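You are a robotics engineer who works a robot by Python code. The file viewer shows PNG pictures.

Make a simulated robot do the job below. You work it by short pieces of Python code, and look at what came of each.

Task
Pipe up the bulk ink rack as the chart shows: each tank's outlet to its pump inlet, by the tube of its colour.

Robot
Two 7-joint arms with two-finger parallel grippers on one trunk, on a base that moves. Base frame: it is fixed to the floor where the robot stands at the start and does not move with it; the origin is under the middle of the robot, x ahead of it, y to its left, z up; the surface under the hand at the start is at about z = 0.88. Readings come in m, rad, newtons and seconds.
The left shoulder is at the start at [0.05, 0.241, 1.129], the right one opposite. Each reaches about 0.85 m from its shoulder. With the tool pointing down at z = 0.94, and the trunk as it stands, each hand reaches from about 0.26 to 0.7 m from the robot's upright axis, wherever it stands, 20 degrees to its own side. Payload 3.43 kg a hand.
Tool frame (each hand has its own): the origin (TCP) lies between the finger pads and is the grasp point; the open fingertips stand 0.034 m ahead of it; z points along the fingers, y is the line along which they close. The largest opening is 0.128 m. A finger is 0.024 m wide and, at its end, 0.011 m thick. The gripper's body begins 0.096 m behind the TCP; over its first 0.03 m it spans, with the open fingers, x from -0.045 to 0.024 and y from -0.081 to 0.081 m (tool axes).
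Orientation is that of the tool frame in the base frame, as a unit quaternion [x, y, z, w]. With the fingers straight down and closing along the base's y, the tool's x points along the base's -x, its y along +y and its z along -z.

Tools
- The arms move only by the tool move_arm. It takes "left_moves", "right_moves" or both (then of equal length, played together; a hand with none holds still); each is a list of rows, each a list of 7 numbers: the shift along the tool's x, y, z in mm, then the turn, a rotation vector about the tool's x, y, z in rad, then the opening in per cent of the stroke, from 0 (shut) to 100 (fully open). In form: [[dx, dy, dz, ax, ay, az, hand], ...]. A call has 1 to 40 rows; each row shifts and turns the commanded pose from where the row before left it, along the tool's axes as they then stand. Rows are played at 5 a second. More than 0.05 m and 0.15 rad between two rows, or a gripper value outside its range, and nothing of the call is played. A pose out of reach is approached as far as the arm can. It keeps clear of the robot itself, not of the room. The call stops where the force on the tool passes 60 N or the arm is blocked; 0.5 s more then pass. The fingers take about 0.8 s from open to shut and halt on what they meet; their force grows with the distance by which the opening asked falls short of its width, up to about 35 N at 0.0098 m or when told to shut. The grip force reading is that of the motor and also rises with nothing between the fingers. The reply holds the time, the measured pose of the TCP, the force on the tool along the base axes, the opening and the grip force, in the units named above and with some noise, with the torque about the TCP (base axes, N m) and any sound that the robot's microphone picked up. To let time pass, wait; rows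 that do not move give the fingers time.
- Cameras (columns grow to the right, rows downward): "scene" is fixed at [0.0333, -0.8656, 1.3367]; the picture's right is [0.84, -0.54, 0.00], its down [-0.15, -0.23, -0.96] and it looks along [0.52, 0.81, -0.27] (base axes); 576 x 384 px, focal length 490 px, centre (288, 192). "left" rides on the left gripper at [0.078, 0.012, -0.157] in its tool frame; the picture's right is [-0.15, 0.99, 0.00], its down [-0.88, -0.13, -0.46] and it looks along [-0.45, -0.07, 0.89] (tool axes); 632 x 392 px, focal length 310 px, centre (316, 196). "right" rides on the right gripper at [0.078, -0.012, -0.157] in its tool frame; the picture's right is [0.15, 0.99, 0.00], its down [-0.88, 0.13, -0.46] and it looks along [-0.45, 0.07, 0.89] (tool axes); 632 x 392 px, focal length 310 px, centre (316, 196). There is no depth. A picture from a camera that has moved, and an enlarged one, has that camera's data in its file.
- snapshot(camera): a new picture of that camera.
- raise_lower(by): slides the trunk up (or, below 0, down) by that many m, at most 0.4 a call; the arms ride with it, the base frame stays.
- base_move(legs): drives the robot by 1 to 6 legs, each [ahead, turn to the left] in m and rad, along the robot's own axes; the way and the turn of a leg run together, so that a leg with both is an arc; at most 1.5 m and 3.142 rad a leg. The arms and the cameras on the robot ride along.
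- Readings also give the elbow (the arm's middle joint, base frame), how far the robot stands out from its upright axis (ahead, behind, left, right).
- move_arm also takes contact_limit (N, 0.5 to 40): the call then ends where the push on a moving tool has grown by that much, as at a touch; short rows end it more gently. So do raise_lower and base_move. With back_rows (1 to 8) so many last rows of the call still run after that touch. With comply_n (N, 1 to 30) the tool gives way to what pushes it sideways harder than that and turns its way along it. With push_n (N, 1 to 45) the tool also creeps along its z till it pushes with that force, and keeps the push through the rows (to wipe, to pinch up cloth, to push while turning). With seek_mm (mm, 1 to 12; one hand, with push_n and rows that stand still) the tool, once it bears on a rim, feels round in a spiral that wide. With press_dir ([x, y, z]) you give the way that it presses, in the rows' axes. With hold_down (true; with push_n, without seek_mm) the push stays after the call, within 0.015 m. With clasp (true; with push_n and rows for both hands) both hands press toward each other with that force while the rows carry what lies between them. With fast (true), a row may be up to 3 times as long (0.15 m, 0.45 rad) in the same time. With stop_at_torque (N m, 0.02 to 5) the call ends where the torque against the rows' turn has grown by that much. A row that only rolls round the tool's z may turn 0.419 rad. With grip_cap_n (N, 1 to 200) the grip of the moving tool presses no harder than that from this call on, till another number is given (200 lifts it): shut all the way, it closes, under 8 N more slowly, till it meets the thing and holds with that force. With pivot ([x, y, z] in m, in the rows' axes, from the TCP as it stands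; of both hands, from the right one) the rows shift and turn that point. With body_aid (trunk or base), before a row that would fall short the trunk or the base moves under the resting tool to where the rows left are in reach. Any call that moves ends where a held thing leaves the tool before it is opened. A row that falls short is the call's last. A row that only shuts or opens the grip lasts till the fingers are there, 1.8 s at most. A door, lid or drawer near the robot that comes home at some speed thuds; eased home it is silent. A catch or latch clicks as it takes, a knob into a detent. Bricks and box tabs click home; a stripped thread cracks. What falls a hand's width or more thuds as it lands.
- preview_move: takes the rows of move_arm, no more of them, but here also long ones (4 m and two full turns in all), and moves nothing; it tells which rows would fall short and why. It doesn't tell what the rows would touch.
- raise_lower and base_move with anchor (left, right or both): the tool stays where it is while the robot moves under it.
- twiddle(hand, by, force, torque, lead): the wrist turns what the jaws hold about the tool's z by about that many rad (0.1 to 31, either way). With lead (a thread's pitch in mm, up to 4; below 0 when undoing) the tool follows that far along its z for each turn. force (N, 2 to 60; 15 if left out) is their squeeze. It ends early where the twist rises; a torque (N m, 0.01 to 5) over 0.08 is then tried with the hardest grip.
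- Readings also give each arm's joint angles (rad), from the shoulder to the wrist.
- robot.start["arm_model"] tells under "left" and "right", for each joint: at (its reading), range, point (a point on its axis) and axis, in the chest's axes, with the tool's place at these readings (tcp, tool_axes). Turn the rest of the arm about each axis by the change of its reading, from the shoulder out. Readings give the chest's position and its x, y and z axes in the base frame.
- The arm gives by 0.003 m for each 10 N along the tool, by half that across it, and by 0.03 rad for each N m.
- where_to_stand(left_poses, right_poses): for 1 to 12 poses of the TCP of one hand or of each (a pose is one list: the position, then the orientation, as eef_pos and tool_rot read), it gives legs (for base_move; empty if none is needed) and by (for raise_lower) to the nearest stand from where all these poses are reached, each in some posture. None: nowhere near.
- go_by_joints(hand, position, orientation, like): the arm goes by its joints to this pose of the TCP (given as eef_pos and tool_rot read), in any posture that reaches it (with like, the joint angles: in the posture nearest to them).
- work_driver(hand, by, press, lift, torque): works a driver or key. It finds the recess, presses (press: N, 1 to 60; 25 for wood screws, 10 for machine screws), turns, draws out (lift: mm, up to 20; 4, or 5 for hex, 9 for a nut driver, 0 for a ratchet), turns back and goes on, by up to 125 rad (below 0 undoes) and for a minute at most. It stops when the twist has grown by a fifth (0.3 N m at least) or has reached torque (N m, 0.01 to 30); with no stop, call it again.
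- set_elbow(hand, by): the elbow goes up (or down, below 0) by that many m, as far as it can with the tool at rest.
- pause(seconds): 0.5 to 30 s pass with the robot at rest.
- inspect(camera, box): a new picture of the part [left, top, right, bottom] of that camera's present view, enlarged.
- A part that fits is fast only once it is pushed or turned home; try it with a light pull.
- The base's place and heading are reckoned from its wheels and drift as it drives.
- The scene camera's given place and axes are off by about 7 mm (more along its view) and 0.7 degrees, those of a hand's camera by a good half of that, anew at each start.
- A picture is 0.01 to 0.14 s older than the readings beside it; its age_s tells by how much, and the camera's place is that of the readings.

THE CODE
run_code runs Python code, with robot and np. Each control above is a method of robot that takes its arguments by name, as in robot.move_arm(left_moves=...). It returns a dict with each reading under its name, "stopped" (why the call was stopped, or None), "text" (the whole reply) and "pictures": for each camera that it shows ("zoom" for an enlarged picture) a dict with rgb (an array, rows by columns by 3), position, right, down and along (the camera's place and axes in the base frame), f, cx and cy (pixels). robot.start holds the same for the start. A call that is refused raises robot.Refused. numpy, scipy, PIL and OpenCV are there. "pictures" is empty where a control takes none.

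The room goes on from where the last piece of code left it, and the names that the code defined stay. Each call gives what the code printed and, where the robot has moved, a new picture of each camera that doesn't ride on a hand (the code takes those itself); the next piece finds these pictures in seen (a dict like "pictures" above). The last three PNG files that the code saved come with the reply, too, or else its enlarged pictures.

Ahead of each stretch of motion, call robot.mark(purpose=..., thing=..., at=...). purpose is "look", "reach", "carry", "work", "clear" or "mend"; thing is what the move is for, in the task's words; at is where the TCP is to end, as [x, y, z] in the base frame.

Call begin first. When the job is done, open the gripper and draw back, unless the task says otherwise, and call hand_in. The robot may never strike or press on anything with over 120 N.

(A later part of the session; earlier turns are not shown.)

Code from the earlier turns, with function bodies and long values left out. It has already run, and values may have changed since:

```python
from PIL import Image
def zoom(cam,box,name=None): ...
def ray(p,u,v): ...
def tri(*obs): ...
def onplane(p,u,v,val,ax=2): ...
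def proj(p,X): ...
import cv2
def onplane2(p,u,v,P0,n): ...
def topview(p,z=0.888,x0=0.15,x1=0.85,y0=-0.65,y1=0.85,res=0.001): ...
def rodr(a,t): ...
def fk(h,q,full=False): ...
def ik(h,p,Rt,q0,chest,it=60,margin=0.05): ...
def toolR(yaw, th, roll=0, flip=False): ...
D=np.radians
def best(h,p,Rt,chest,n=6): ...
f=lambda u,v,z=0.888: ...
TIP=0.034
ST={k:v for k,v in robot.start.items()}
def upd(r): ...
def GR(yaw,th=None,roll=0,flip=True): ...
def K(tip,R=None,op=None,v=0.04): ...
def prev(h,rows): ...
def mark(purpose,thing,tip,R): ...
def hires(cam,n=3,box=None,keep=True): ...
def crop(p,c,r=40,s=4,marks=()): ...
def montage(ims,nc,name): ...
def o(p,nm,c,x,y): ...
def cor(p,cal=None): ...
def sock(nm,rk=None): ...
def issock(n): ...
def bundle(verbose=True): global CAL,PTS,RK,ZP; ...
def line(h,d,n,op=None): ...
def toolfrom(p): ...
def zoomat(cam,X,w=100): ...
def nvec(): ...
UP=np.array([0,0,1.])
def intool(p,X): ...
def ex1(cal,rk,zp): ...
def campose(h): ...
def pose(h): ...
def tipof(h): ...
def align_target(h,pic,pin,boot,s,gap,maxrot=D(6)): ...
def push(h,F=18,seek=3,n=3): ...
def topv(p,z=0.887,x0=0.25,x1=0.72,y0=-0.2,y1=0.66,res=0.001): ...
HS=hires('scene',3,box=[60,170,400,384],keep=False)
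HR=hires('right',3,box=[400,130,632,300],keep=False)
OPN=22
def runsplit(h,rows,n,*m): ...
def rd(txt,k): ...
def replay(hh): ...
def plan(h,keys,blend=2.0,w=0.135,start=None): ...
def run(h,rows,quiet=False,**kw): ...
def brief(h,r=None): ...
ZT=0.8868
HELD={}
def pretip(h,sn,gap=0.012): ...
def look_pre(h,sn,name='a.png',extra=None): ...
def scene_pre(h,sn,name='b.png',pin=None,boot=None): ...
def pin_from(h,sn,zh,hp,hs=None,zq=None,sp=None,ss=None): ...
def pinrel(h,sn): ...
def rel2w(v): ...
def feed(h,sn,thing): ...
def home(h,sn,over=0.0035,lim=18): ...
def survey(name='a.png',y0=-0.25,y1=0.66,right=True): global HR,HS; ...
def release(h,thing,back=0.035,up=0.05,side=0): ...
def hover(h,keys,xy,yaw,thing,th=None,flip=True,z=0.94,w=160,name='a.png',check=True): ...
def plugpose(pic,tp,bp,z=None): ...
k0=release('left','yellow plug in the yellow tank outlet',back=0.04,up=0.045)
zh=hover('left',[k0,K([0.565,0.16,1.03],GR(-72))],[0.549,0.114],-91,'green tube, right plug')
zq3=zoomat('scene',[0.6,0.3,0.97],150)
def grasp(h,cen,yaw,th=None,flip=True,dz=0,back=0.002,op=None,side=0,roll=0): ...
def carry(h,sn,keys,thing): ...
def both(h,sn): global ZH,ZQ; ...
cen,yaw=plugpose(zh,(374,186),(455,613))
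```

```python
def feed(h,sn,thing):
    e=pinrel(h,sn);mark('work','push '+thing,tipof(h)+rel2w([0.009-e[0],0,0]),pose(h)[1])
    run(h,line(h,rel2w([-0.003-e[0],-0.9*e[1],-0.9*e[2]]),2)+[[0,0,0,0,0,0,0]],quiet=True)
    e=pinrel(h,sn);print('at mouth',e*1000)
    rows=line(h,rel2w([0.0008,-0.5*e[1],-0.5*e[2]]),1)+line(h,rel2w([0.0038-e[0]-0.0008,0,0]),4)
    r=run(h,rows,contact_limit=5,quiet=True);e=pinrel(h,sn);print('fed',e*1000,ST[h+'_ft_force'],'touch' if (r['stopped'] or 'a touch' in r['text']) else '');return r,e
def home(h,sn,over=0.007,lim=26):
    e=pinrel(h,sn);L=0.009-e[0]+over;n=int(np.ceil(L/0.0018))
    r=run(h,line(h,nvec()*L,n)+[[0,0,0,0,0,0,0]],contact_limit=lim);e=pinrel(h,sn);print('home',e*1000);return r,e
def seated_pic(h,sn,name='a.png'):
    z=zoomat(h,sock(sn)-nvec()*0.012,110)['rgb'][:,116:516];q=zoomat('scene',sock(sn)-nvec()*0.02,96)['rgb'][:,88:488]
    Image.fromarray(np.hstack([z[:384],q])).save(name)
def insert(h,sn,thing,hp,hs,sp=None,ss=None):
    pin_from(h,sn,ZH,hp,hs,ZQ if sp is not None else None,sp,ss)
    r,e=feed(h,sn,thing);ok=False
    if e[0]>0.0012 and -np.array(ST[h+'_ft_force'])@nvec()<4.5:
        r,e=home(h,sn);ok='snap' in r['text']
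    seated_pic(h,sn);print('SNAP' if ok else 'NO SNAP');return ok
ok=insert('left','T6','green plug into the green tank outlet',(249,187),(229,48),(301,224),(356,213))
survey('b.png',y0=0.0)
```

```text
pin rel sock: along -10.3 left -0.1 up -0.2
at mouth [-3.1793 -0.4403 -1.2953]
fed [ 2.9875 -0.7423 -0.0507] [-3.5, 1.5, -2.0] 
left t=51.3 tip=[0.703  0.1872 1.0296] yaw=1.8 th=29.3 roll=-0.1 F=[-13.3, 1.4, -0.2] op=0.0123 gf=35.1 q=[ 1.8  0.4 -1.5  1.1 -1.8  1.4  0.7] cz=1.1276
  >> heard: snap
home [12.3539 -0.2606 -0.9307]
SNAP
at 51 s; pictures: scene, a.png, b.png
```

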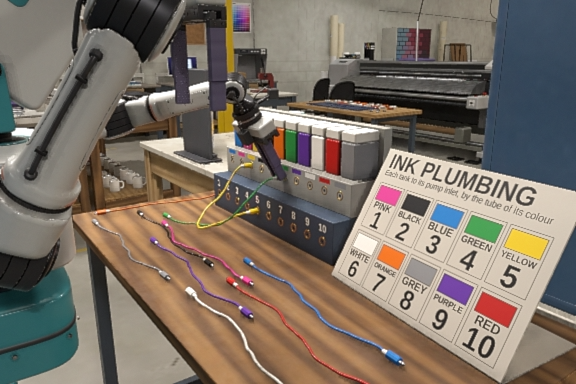

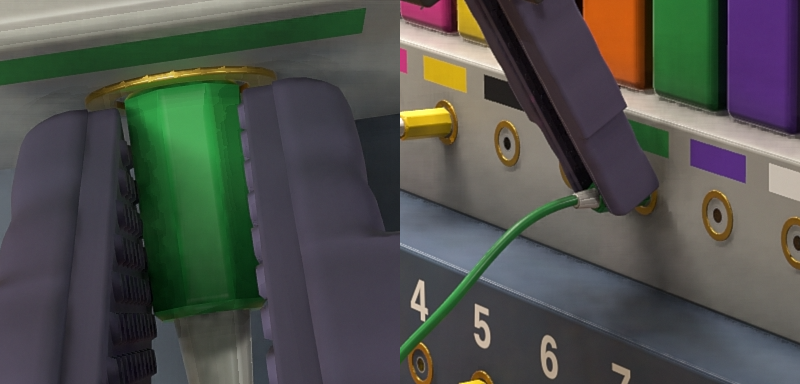

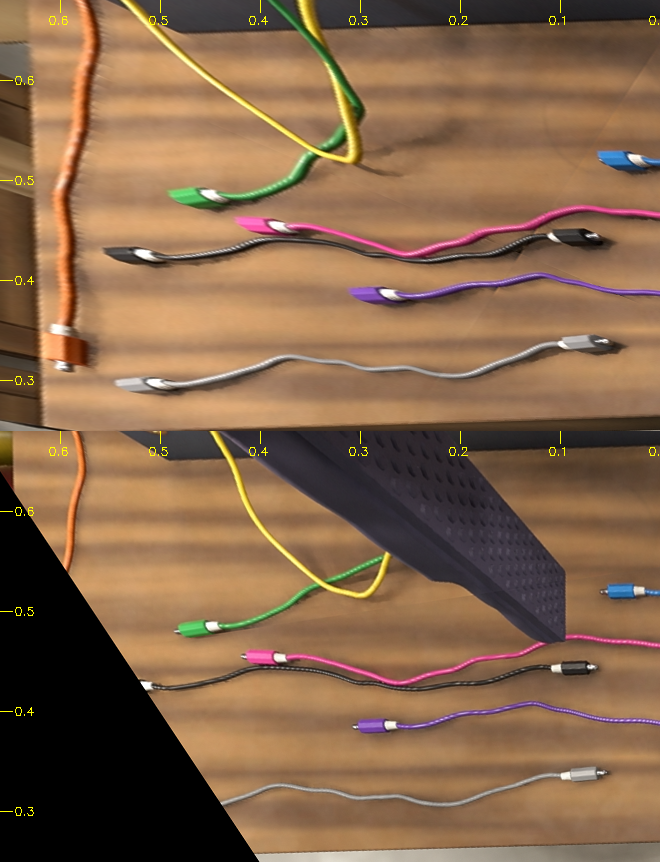

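```python
k0=release('left','green plug in the green tank outlet',back=0.04,up=0.045)
zh=hover('left',[k0,K([0.52,0.38,1.03],GR(65))],[0.484,0.468],93,'green tube, free plug')
```

```text
left t=56.1 tip=[0.483  0.4667 0.938 ] yaw=93.2 th=29.9 roll=-0.4 F=[-0.1, -0.4, -0.5] op=0.0283 gf=0.1 q=[ 1.9  1.  -1.9  1.6 -1.8  1.8  2.2] cz=1.1272
at 56 s; pictures: scene, a.png
```

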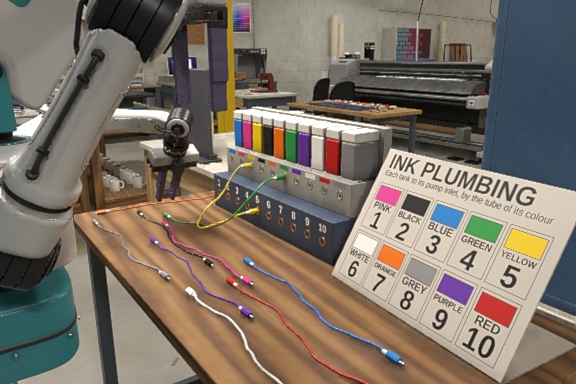

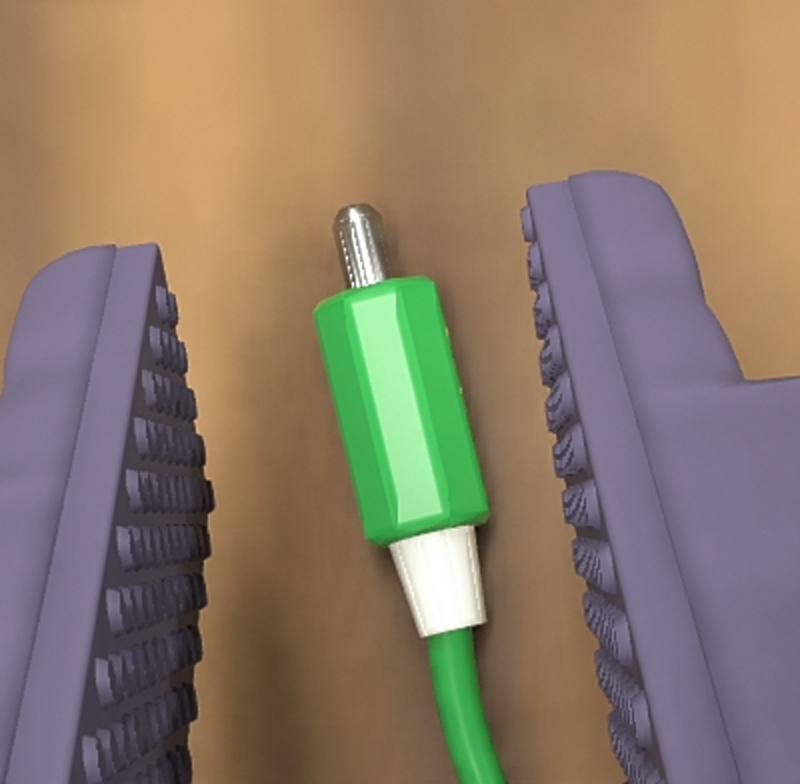

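```python
cen,yaw=plugpose(zh,(356,205),(452,630))
cen[2]-=0.0012
zg=grasp('left',cen,yaw)
carry('left','P4',lambda t,tp:[K(t+[-0.005,-0.01,0.05],v=0.025),K([0.455,0.34,0.965],GR(45)),K([0.52,0.28,0.97],GR(8),v=0.03),K(tp-nvec()*0.03+[0,-0.003,0.012],GR(2),v=0.03)],'green tube to pump inlet 4')
```

```text
plug [0.4839 0.4666 0.8866] 98.3 len 0.045
left t=58.2 tip=[0.4846 0.4654 0.8862] yaw=98.3 th=29.9 roll=-0.1 F=[0.0, 0.1, 0.1] op=0.0123 gf=34.6 q=[ 1.8  0.9 -1.9  1.5 -1.8  1.8  2.3] cz=1.1321
e1 [ 0.6337 -0.0036  1.6145] tip err [ 0.3569  0.7418 -0.5788] held [ 0.0198 -0.      0.0463]
left t=62.8 tip=[0.627  0.2958 0.9295] yaw=1.7 th=29.9 roll=-0.2 F=[-0.5, 0.6, -0.9] op=0.0123 gf=34.9 q=[ 1.8  0.9 -1.8  1.6 -1.8  1.2  0.8] cz=1.1275
pred pin,boot,sock [[251.0, 197.0], [333.0, 813.0], [227.0, 51.0]]
scene pred [[293.0, 211.0], [39.0, 262.0], [351.0, 197.0]]
at 63 s; pictures: scene, a.png
```

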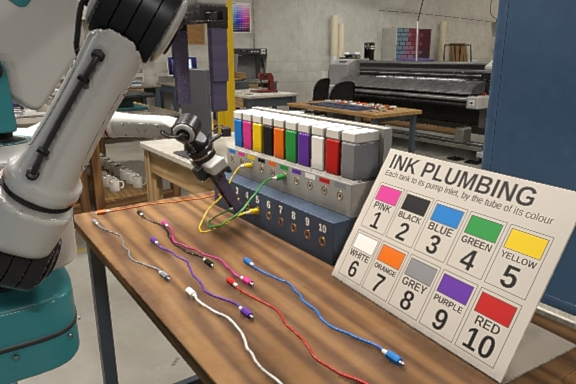

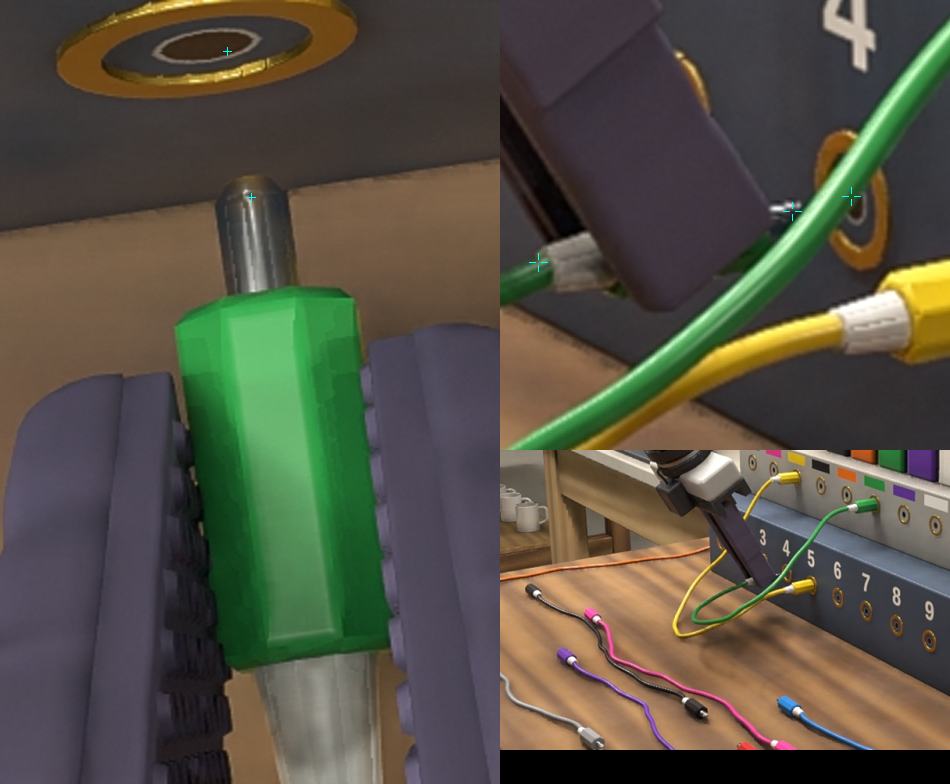

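```python
ok=insert('left','P4','green plug into pump inlet 4',(250,180),(207,46),(301,209),(353,199))
survey('b.png',y0=0.0)
z=zoomat('scene',[0.33,0.58,0.887],96);Image.fromarray(z['rgb']).save('c.png')
```

```text
pin rel sock: along -10.4 left -1.8 up 0.7
at mouth [-3.3965 -1.7925  0.3337]
fed [ 2.9156 -1.2337  0.2651] [-4.3, -0.3, -0.1] 
left t=67.1 tip=[0.6472 0.2975 0.929 ] yaw=1.4 th=29.0 roll=0.1 F=[-15.4, -3.4, 2.3] op=0.0123 gf=34.5 q=[ 1.8  0.8 -1.8  1.5 -1.7  1.1  0.7] cz=1.1259
  >> heard: snap
home [ 9.934  -0.8719 -0.1746]
SNAP
at 67 s; pictures: scene, a.png, b.png, c.png
```

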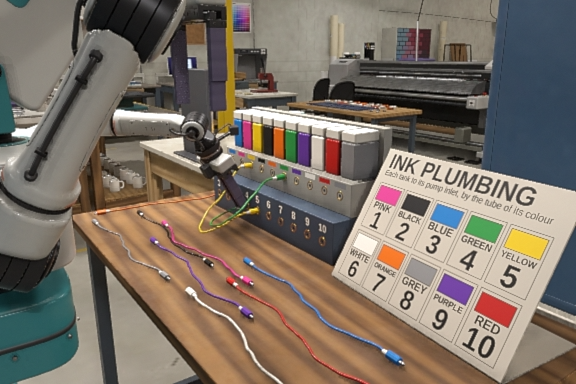

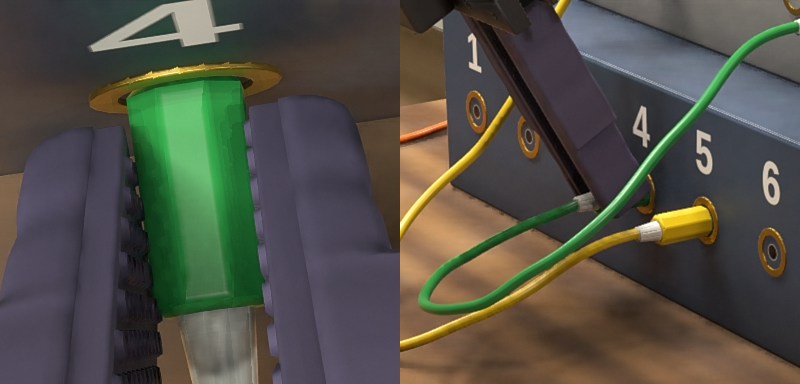

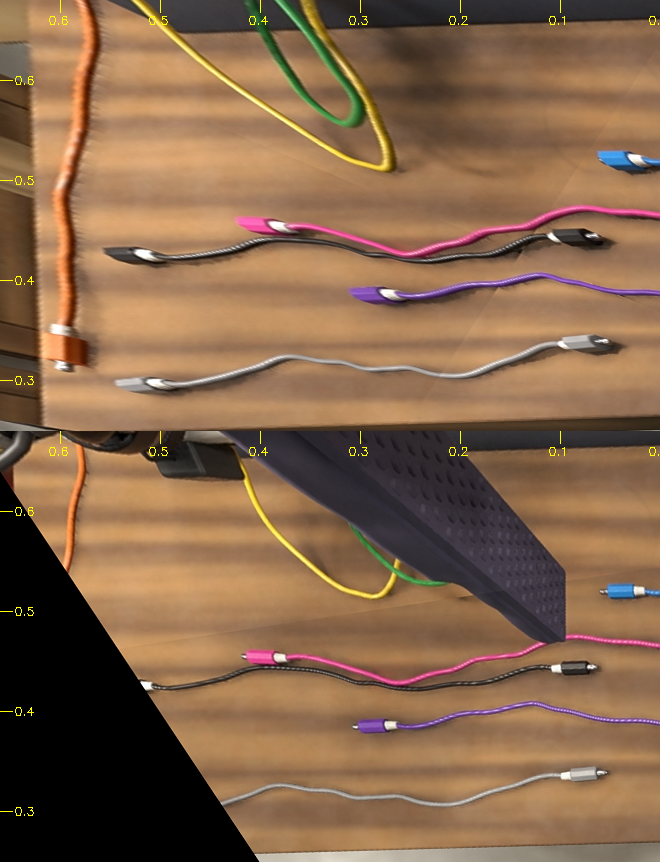

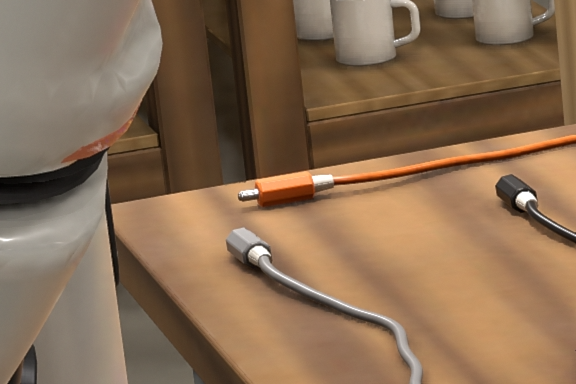

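```python
c=cor(z);A=onplane(c,238,196,ZP);B=onplane(c,333,181,ZP);print(A,B,(A+B)/2,np.degrees(np.arctan2(*(A-B)[[1,0]])))
t=tipof('left');k0=K(t+rel2w([-0.04,0,0.06]),None,v=0.025)
for th in (30,25,20):
  for yw in (180,186):
    rows,_=plan('left',[k0,K([0.47,0.44,1.02],GR(90,th)),K([0.33,0.593,0.94],GR(yw,th)),K([0.33,0.593,0.887],GR(yw,th))])
    print(th,yw,end=' ');prev('left',rows)
```

```text
[0.3093 0.5979 0.8866] [0.3546 0.5967 0.8866] [0.3319 0.5973 0.8866] 178.43486007501286
30 180 30 rows; every row is in reach
30 186 31 rows; every row is in reach
25 180 30 rows; every row is in reach
25 186 31 rows; every row is in reach
20 180 30 rows; every row is in reach
20 186 31 rows; left hand would fall short: row 29, 31 (row 29: joint 3, 7 at its end (1 is at the shoulder); short by 0.023 m and 0.07 rad; another posture of the arm reaches the last pose; with body_aid the robot looks for a place from which the rows are in reach)
at 67 s; pictures: scene
```

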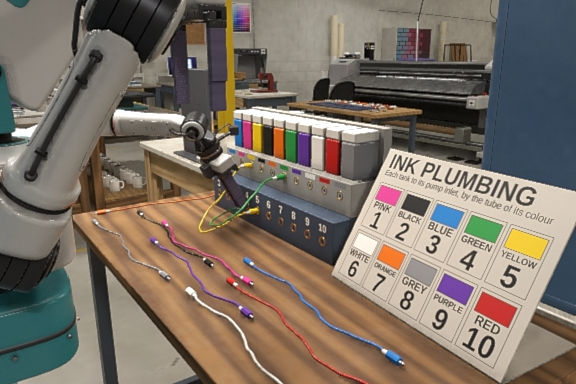

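```python
Rt=GR(178.5);q,e=ik('left',np.array([0.332,0.597,0.887])-TIP*Rt[:,2],Rt,[2.2,1.2,-2.5,1.1,-1.3,1.8,2.9],np.array(ST['chest position']),margin=0.02)
el=fk('left',q,True)[2][3]+ST['chest position'];print(q,e,el)
assert el[2]>0.99
k0=release('left','green plug in pump inlet 4',back=0.035,up=0.065)
zh=hover('left',[k0,K([0.56,0.31,1.04],GR(25)),K([0.45,0.46,1.02],GR(95))],[0.332,0.597],178.5,'orange tube, near plug');print(ST['left_elbow'])
```

```text
[ 1.8097  1.202  -1.9636  1.0543 -1.5201  1.9793  2.9256] 1.9123038460687455e-16 [0.1761 0.5226 1.1489]
left t=74.3 tip=[0.3311 0.5946 0.9385] yaw=178.5 th=30.2 roll=-0.2 F=[-0.1, -0.9, -0.8] op=0.0282 gf=0.2 q=[ 2.1  1.2 -2.3  1.  -1.4  2.   2.9] cz=1.1259
[0.1783, 0.5159, 1.1866]
at 74 s; pictures: scene, a.png
```

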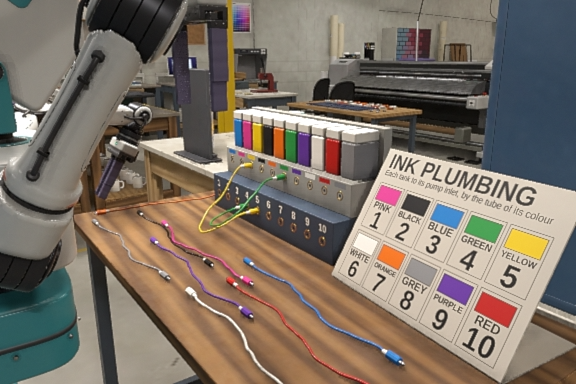

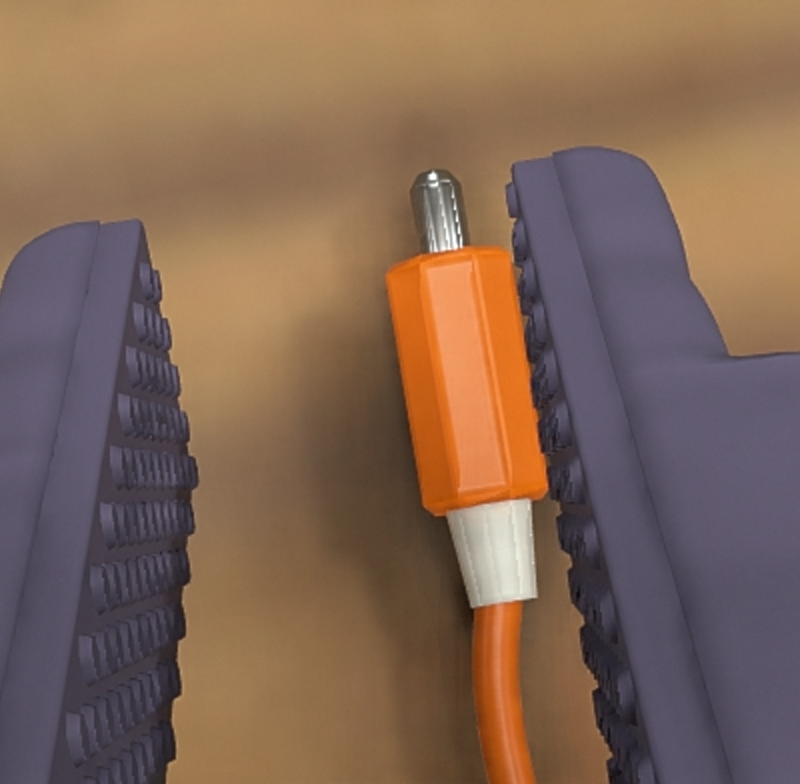

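```python
cen,yaw=plugpose(zh,(433,171),(504,602))
cen[2]-=0.0012
zg=grasp('left',cen,yaw)
carry('left','P7',lambda t,tp:[K(t+[-0.01,-0.01,0.045],GR(170),v=0.025),K([0.29,0.50,1.02],GR(120),v=0.03),K([0.31,0.37,1.07],GR(65),v=0.03),K([0.43,0.19,1.03],GR(15),v=0.03),K(tp-nvec()*0.05+[0,-0.003,0.025],GR(2),v=0.03)],'orange tube to pump inlet 7')
```

```text
plug [0.3316 0.604  0.8866] -179.9 len 0.0451
left t=76.7 tip=[0.3343 0.6052 0.8878] yaw=-179.8 th=30.2 roll=-0.2 F=[-0.6, -0.6, -0.7] op=0.0121 gf=35.1 q=[ 2.   1.1 -2.3  1.  -1.4  1.9  2.9] cz=1.1258
e1 [-0.009  -1.1373  2.6544] tip err [0.6851 1.1597 0.9634] held [ 0.0202 -0.      0.0484]
left hand would fall short: row 6, 7, 8, 9 (row 6: joint 3, 6 at its end (1 is at the shoulder); short by 0.005 m and 0.017 rad; another posture of the arm reaches the last pose; with body_aid the robot looks for a place from which the rows are in reach)
Traceback (most recent call last):
  File "code37", line 4, in <module>
    carry('left','P7',lambda t,tp:[K(t+[-0.01,-0.01,0.045],GR(170),v=0.025),K([0.29,0.50,1.02],GR(120),v=0.03),K([0.31,0.37,1.07],GR(65),v=0.03),K([0.43,0.19,1.03],GR(15),v=0.03),K(tp-nvec()*0.05+[0,-0.003,0.025],GR(2),v=0.03)],'orange tube to pump inlet 7')
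    ~~~~~^^^^^^^^^^^^^^^^^^^^^^^^^^^^^^^^^^^^^^^^^^^^^^^^^^^^^^^^^^^^^^^^^^^^^^^^^^^^^^^^^^^^^^^^^^^^^^^^^^^^^^^^^^^^^^^^^^^^^^^^^^^^^^^^^^^^^^^^^^^^^^^^^^^^^^^^^^^^^^^^^^^^^^^^^^^^^^^^^^^^^^^^^^^^^^^^^^^^^^^^^^^^^^^^^^^^^^^^^^^^^^^^^^^^^^^^^^^^^^^^^^^^^^^^^
  File "code30", line 22, in carry
    if 'every row is in reach' not in t: print(t);raise Exception('reach')
                                                  ^^^^^^^^^^^^^^^^^^^^^^^^
Exception: reach
at 77 s; pictures: scene, 390_zoom.png
```

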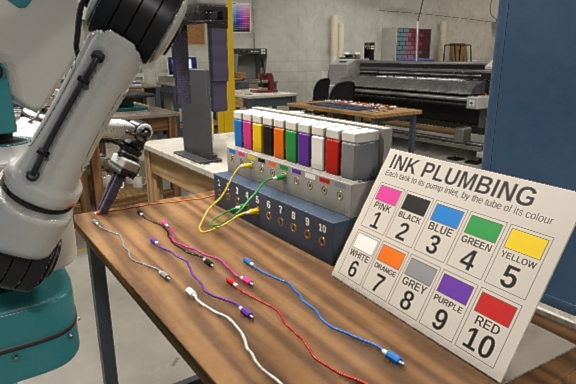

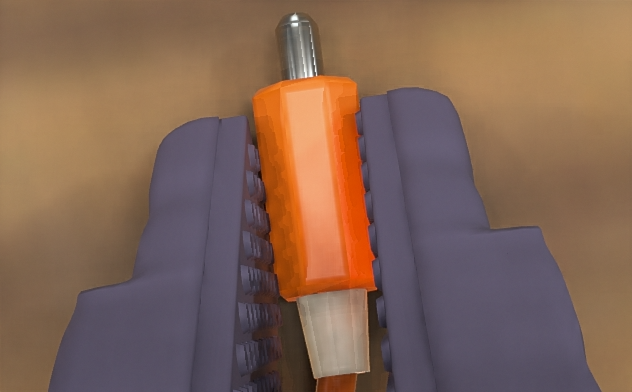

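```python
carry('left','P7',lambda t,tp:[K(t+[-0.01,-0.01,0.04],GR(168,24),v=0.025),K([0.29,0.50,1.0],GR(115,14),v=0.03),K([0.31,0.37,1.05],GR(60,20),v=0.03),K([0.43,0.19,1.03],GR(15),v=0.03),K(tp-nvec()*0.05+[0,-0.003,0.025],GR(2),v=0.03)],'orange tube to pump inlet 7')
```

```text
left hand would fall short: row 7, 8, 9 (row 7: joint 3, 6 at its end (1 is at the shoulder); short by 0.019 m and 0.122 rad; another posture of the arm reaches the last pose; with body_aid the robot looks for a place from which the rows are in reach)
Traceback (most recent call last):
  File "code38", line 1, in <module>
    carry('left','P7',lambda t,tp:[K(t+[-0.01,-0.01,0.04],GR(168,24),v=0.025),K([0.29,0.50,1.0],GR(115,14),v=0.03),K([0.31,0.37,1.05],GR(60,20),v=0.03),K([0.43,0.19,1.03],GR(15),v=0.03),K(tp-nvec()*0.05+[0,-0.003,0.025],GR(2),v=0.03)],'orange tube to pump inlet 7')
    ~~~~~^^^^^^^^^^^^^^^^^^^^^^^^^^^^^^^^^^^^^^^^^^^^^^^^^^^^^^^^^^^^^^^^^^^^^^^^^^^^^^^^^^^^^^^^^^^^^^^^^^^^^^^^^^^^^^^^^^^^^^^^^^^^^^^^^^^^^^^^^^^^^^^^^^^^^^^^^^^^^^^^^^^^^^^^^^^^^^^^^^^^^^^^^^^^^^^^^^^^^^^^^^^^^^^^^^^^^^^^^^^^^^^^^^^^^^^^^^^^^^^^^^^^^^^^^^^^^^^^
  File "code30", line 22, in carry
    if 'every row is in reach' not in t: print(t);raise Exception('reach')
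                                                  ^^^^^^^^^^^^^^^^^^^^^^^^
Exception: reach
at 77 s; pictures: scene
```

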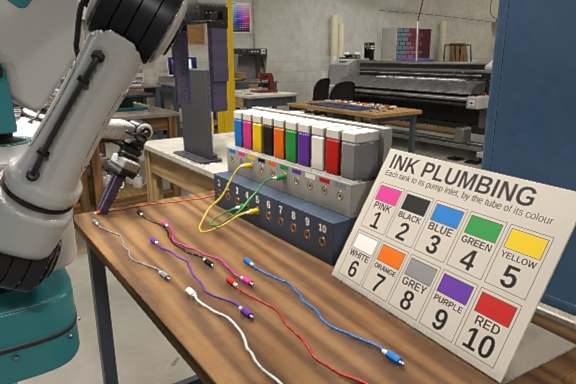

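```python
t=tipof('left');tp,Rs=pretip('left','P7',0.010)
tail=[K([0.43,0.19,1.01],GR(12),v=0.03),K(tp-nvec()*0.05+[0,-0.003,0.025],GR(2),v=0.03),K(tp,Rs,v=0.02)]
C={'a':[K(t+[0,-0.005,0.03],GR(165,26),v=0.025),K([0.32,0.55,0.95],GR(95,22),v=0.03),K([0.31,0.40,1.0],GR(45,30),v=0.03)],
'b':[K(t+[0,-0.005,0.03],GR(165,26),v=0.025),K([0.31,0.54,0.945],GR(100,18),v=0.03),K([0.30,0.38,0.99],GR(55,25),v=0.03)],
'c':[K(t+[0,-0.005,0.03],GR(165,26),v=0.025),K([0.33,0.57,0.96],GR(80,25),v=0.03),K([0.32,0.40,1.03],GR(30,30),v=0.03)]}
for k,v in C.items():
    rows,_=plan('left',v+tail);print(k,end=' ');prev('left',rows)
```

```text
a 37 rows; left hand would fall short: row 18, 19 (row 18: joint 4, 6 at its end (1 is at the shoulder); short by 0.005 m and 0.035 rad; another posture of the arm reaches the last pose; with body_aid the robot looks for a place from which the rows are in reach)
b 35 rows; left hand would fall short: row 16 (row 16: joint 6 at its end (1 is at the shoulder); short by 0.02 m and 0.087 rad; another posture of the arm reaches the last pose; with body_aid the robot looks for a place from which the rows are in reach)
c 38 rows; left hand would fall short: row 21 (row 21: joint 4 at its end (1 is at the shoulder); short by 0.009 m and 0.035 rad; another posture of the arm reaches the last pose; with body_aid the robot looks for a place from which the rows are in reach)
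at 77 s; pictures: scene
```

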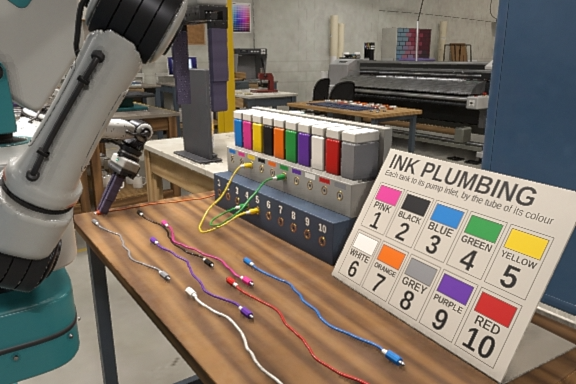

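```python
def farplug(ps,far=np.array([0.775,0.575])):
    mn=9
    for p,R in ps:
        b=p+TIP*R[:,2];L=np.sqrt(0.435**2-(b[2]-0.887)**2);d=far-b[:2];n=np.linalg.norm(d)
        if n>L: far=b[:2]+d*L/n
        if far[1]>0.507>b[1]: mn=min(mn,0.655-(b[0]+(far[0]-b[0])*(0.507-b[1])/(far[1]-b[1])))
    return far,mn
C={}
for x1,z1_,th1,y1 in ((0.33,0.98,15,45),(0.35,1.0,15,40),(0.32,0.97,10,30),(0.35,1.02,20,25)):
  for x2,z2_,th2 in ((0.36,1.0,15),(0.38,1.03,20)):
    v=[K(t+[0,-0.005,0.03],GR(165,26),v=0.025),K([0.32,0.55,0.955],GR(95,20),v=0.03),K([x1,0.38,z1_],GR(y1,th1),v=0.03),K([x2,0.20,z2_],GR(10,th2),v=0.03),K(tp-nvec()*0.05+[0,-0.003,0.025],GR(2),v=0.035),K(tp,Rs,v=0.02)]
    rows,ps=plan('left',v);C[(x1,z1_,th1,x2)]=v
    print((x1,z1_,th1,x2),farplug(ps),len(rows),robot.preview_move(left_moves=rows[:40])['text'][:130])
```

```text
(0.33, 0.98, 15, 0.36) (array([0.6531, 0.5144]), np.float64(0.0023477228330989197)) 36 every row is in reach
(0.33, 0.98, 15, 0.38) (array([0.6576, 0.516 ]), np.float64(-0.0020162057815210632)) 36 every row is in reach
(0.35, 1.0, 15, 0.36) (array([0.658 , 0.5119]), np.float64(-0.00261475659430066)) 36 every row is in reach
(0.35, 1.0, 15, 0.38) (array([0.6616, 0.5124]), np.float64(-0.006140177619558984)) 36 every row is in reach
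(0.32, 0.97, 10, 0.36) (array([0.6508, 0.5163]), np.float64(0.004699878045337003)) 38 every row is in reach
(0.32, 0.97, 10, 0.38) (array([0.655 , 0.5176]), np.float64(0.0005974296575930182)) 38 every row is in reach
(0.35, 1.02, 20, 0.36) (array([0.6563, 0.5129]), np.float64(-0.0009615916655048018)) 38 every row is in reach
(0.35, 1.02, 20, 0.38) (array([0.6601, 0.5137]), np.float64(-0.004593834874466296)) 38 every row is in reach
at 77 s; pictures: scene
```

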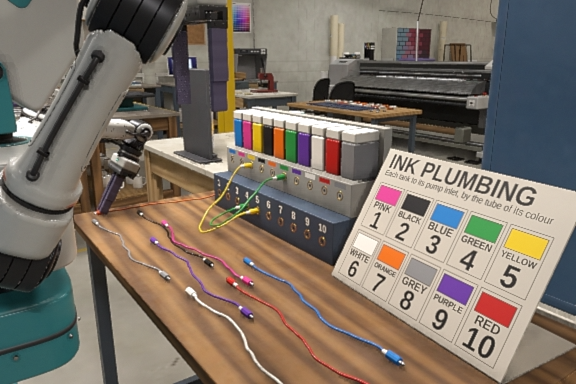

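```python
carry('left','P7',lambda t,tp:[K(t+[0,-0.005,0.03],GR(165,26),v=0.025),K([0.32,0.55,0.955],GR(95,20),v=0.03),K([0.32,0.38,0.975],GR(35,12),v=0.03),K([0.37,0.18,1.005],GR(8,16),v=0.03),K(tp-nvec()*0.05+[0,-0.003,0.025],GR(2),v=0.035)],'orange tube to pump inlet 7')
```

```text
left t=84.6 tip=[0.6321 0.1281 0.9302] yaw=2.1 th=30.1 roll=-0.0 F=[-0.9, 0.3, 0.0] op=0.0124 gf=35.3 q=[ 2.   0.4 -2.   1.5 -1.7  1.1  1.2] cz=1.1264
pred pin,boot,sock [[251.0, 175.0], [332.0, 785.0], [230.0, 47.0]]
scene pred [[296.0, 208.0], [28.0, 270.0], [349.0, 187.0]]
at 85 s; pictures: scene, a.png
```

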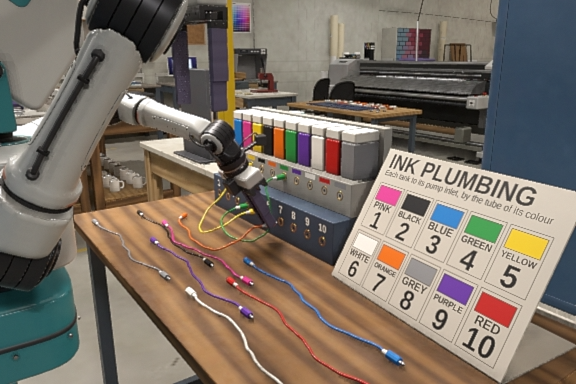

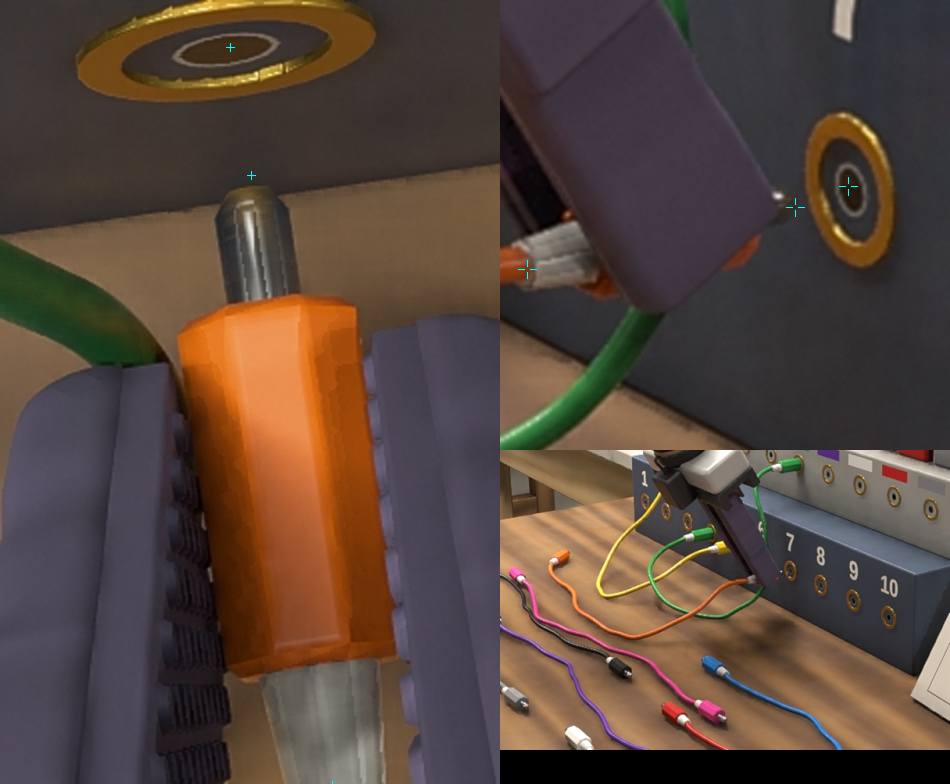

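```python
w1=zoomat('left',sock('P7')-nvec()*0.03+[0,0.03,0],300);w2=zoomat('scene',sock('P7')+[-0.07,0.05,0.02],130)
Image.fromarray(cv2.resize(w1['rgb'],None,fx=1.5,fy=1.5,interpolation=cv2.INTER_CUBIC)).save('a.png');Image.fromarray(cv2.resize(w2['rgb'],None,fx=1.5,fy=1.5,interpolation=cv2.INTER_CUBIC)).save('b.png')
```

```text
at 85 s; pictures: a.png, b.png
```

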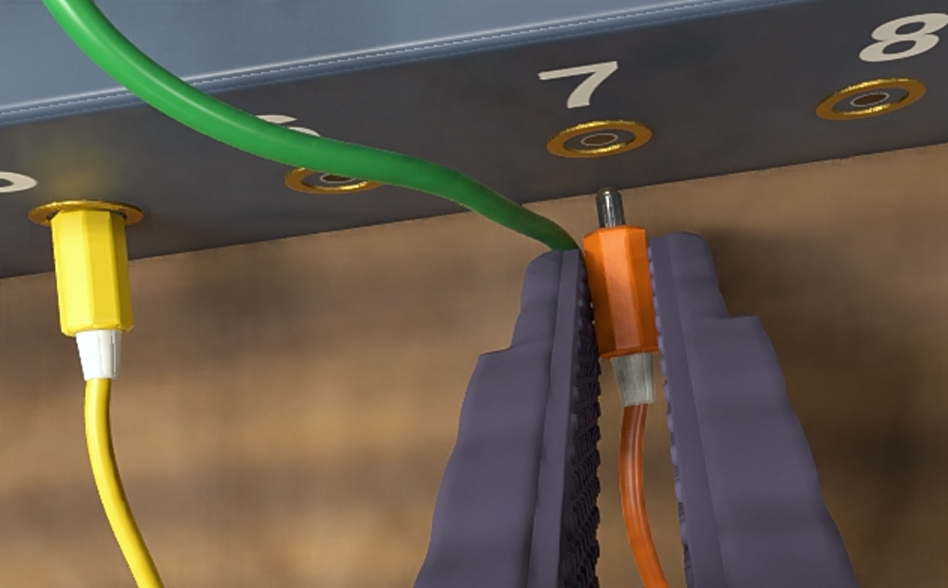

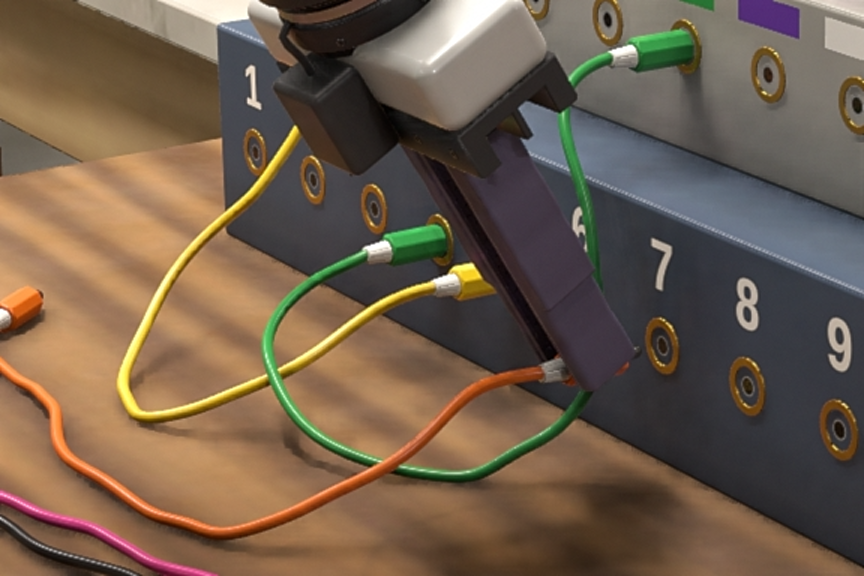

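```python
tp,Rs=pretip('left','P7',0.010)
side=tp+rel2w([0.003,-0.045,0.006])
mark('mend','free the green loop from the fingers',side,Rs)
rows,_=plan('left',[K(side,Rs,v=0.015)],blend=1.5);run('left',rows)
w1=zoomat('left',sock('P7')-nvec()*0.03+[0,0.0,0],300);w2=zoomat('scene',sock('P7')+[-0.07,0.05,0.02],130)
Image.fromarray(np.hstack([w1['rgb'][:384],w2['rgb']])).save('a.png')
```

```text
left t=86.5 tip=[0.6352 0.0856 0.937 ] yaw=1.5 th=30.1 roll=-0.1 F=[-0.7, -0.1, -0.5] op=0.0124 gf=35.3 q=[ 1.9  0.3 -2.   1.5 -1.7  1.1  1.2] cz=1.1264
at 88 s; pictures: scene, a.png
```

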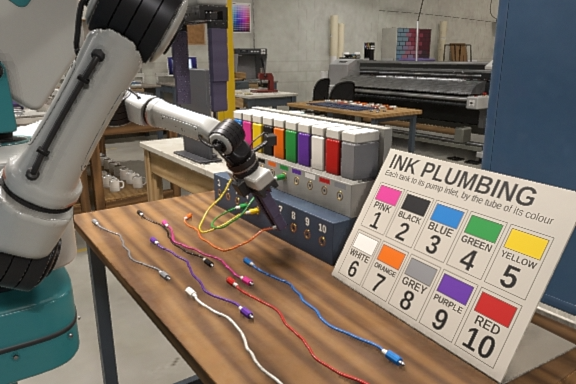

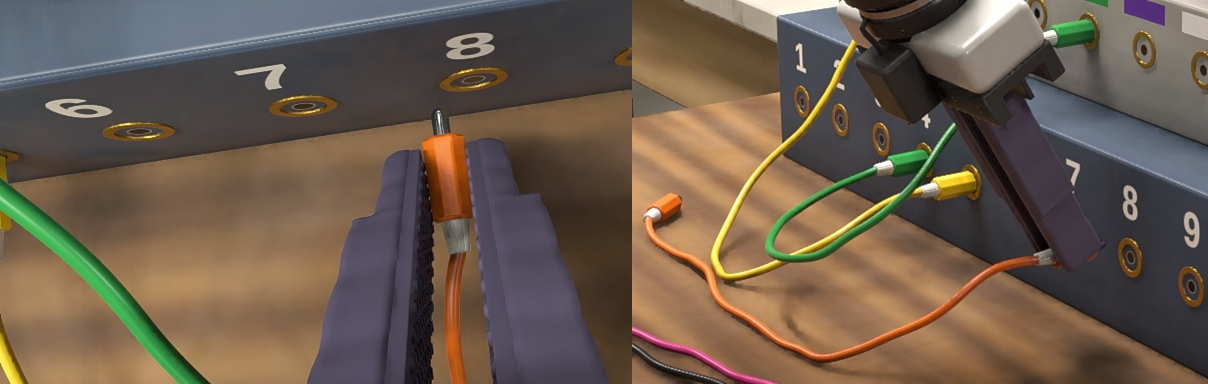

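```python
carry('left','P7',lambda t,tp:[],'orange tube to pump inlet 7')
```

```text
left t=89.4 tip=[0.6323 0.1284 0.9328] yaw=1.5 th=30.2 roll=-0.1 F=[-0.2, 0.0, -0.6] op=0.0124 gf=35.0 q=[ 2.   0.4 -2.   1.6 -1.7  1.1  1.2] cz=1.1288
pred pin,boot,sock [[251.0, 166.0], [332.0, 776.0], [232.0, 50.0]]
scene pred [[297.0, 208.0], [27.0, 270.0], [349.0, 205.0]]
at 89 s; pictures: scene, a.png
```

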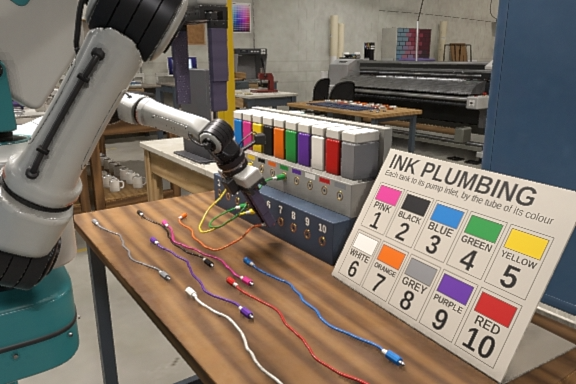

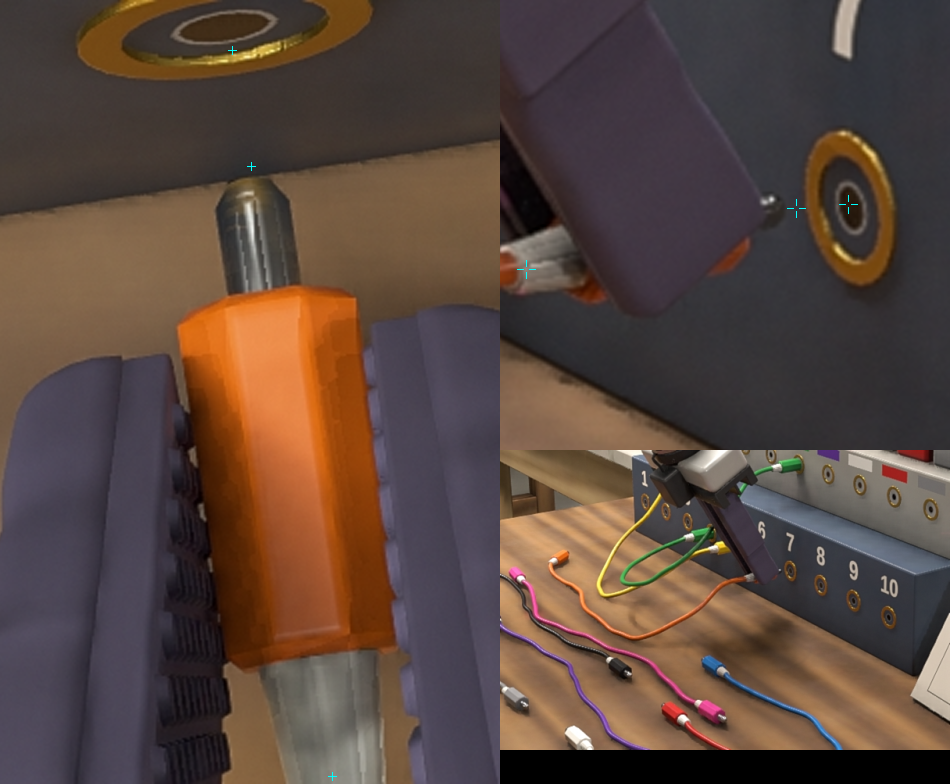

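```python
ok=insert('left','P7','orange plug into pump inlet 7',(250,181),(225,28),(280,209),(351,208))
survey('b.png',y0=0.0)
```

```text
pin rel sock: along -12.2 left -0.4 up 2.4
at mouth [-3.5698  1.0267 -1.1331]
fed [ 1.5264 -0.1569  0.7272] [-2.7, -0.3, -0.4] 
left t=93.5 tip=[0.6537 0.1289 0.9303] yaw=1.5 th=28.8 roll=-0.3 F=[-19.8, 2.8, 1.4] op=0.0124 gf=34.7 q=[ 1.9  0.4 -2.   1.4 -1.7  1.1  1.1] cz=1.1281
  >> heard: snap
home [ 9.198  -0.5585 -0.6557]
SNAP
at 94 s; pictures: scene, a.png, b.png
```

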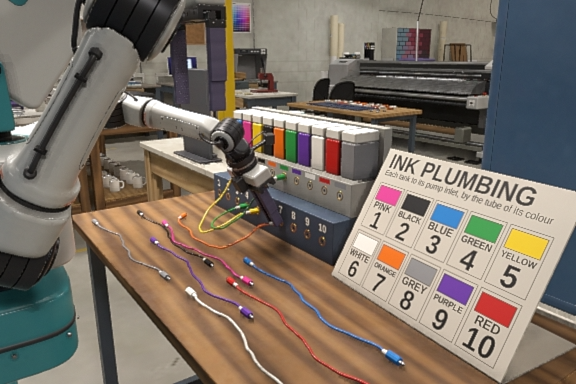

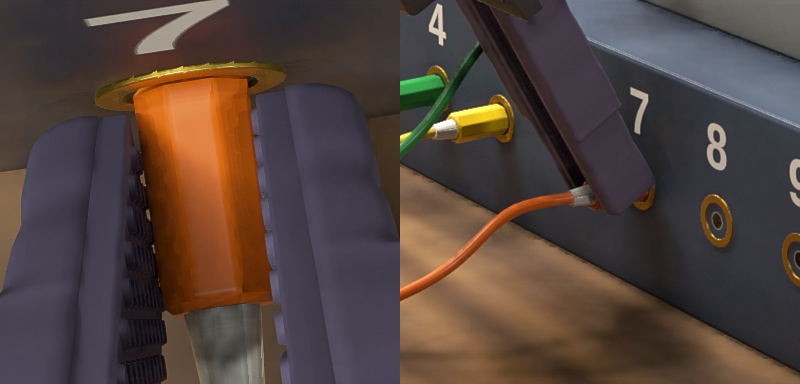

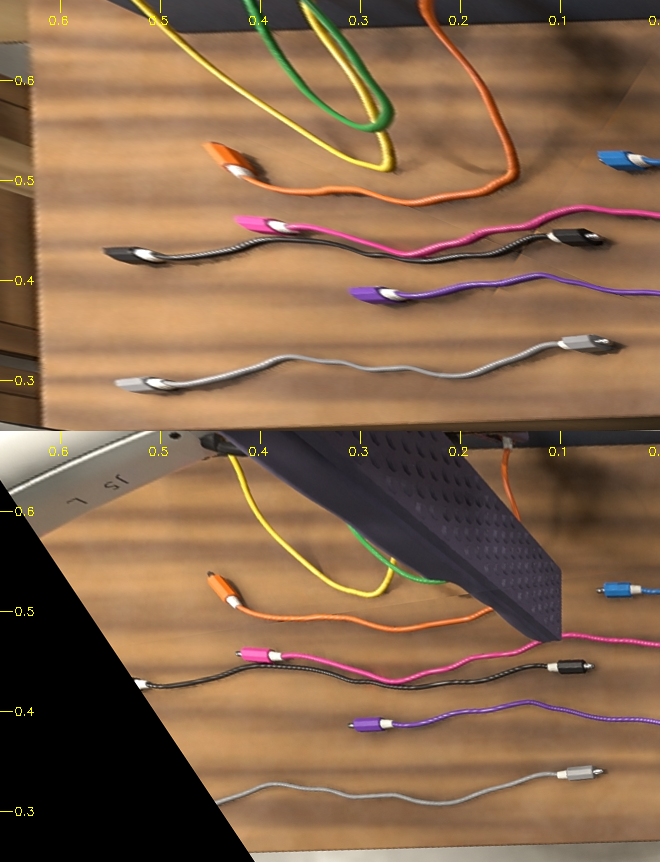

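```python
k0=release('left','orange plug in pump inlet 7',back=0.04,up=0.07,side=-0.008)
zh=hover('left',[k0,K([0.56,0.17,1.045],GR(8)),K([0.52,0.36,1.02],GR(32))],[0.522,0.433],43,'orange tube, free plug')
```

```text
left t=98.1 tip=[0.5193 0.4327 0.9387] yaw=43.0 th=29.9 roll=0.2 F=[-0.3, -0.3, 0.2] op=0.0287 gf=0.0 q=[ 2.2  1.1 -2.2  1.9 -1.9  1.4  1.5] cz=1.1267
at 98 s; pictures: scene, a.png
```

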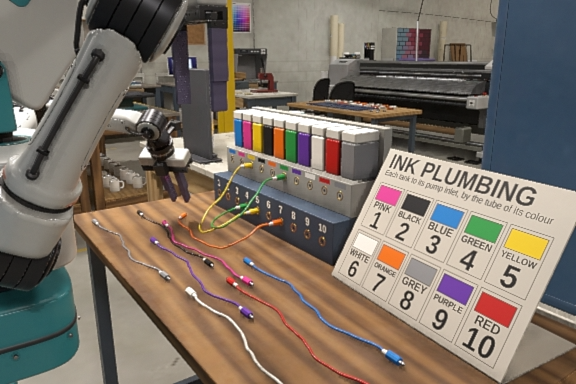

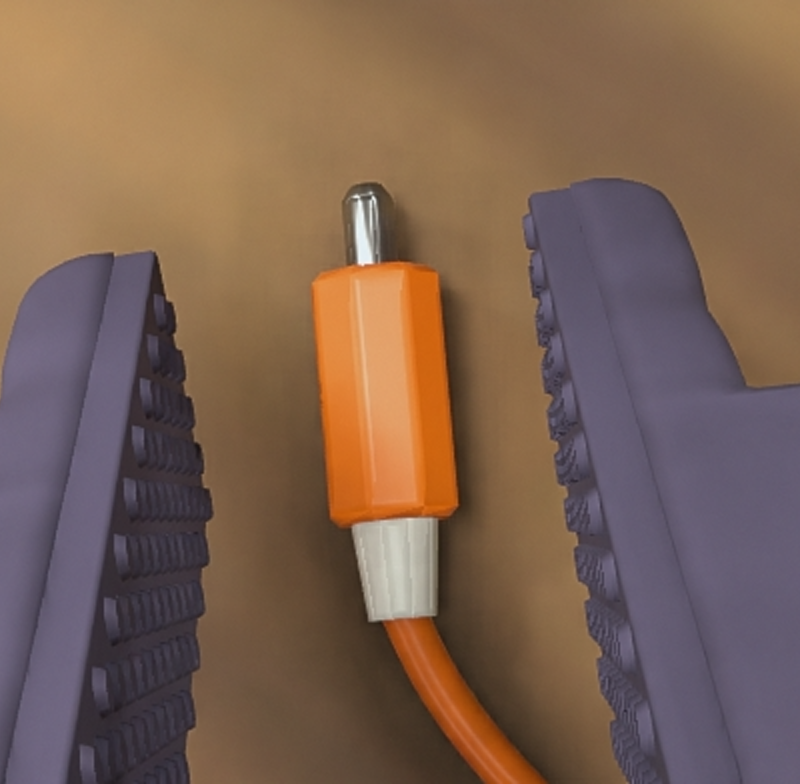

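```python
cen,yaw=plugpose(zh,(367,184),(403,618))
cen[2]-=0.001
zg=grasp('left',cen,yaw)
carry('left','T5',lambda t,tp:[K(t+[-0.005,-0.01,0.06],v=0.025),K([0.53,0.31,1.035],GR(18)),K(tp-nvec()*0.045+[0,0.003,0.012],GR(2),v=0.035)],'orange tube to the orange tank outlet')
```

```text
plug [0.5212 0.4345 0.8866] 40.2 len 0.0451
left t=100.2 tip=[0.5193 0.4345 0.8885] yaw=40.3 th=30.1 roll=-0.1 F=[-0.9, -1.0, 0.3] op=0.0127 gf=34.8 q=[ 2.   1.2 -2.2  1.9 -2.   1.3  1.5] cz=1.1271
e1 [-1.1071 -1.3621  1.1829] tip err [-0.3475  1.2821  1.6794] held [0.0189 0.     0.0482]
left t=103.3 tip=[0.6812 0.2427 1.032 ] yaw=1.7 th=30.2 roll=-0.1 F=[0.0, 0.2, 0.2] op=0.0127 gf=34.9 q=[ 2.   0.6 -1.9  1.3 -1.6  1.2  0.7] cz=1.1276
pred pin,boot,sock [[250.0, 166.0], [332.0, 776.0], [246.0, 55.0]]
scene pred [[290.0, 216.0], [37.0, 257.0], [339.0, 210.0]]
at 103 s; pictures: scene, a.png
```

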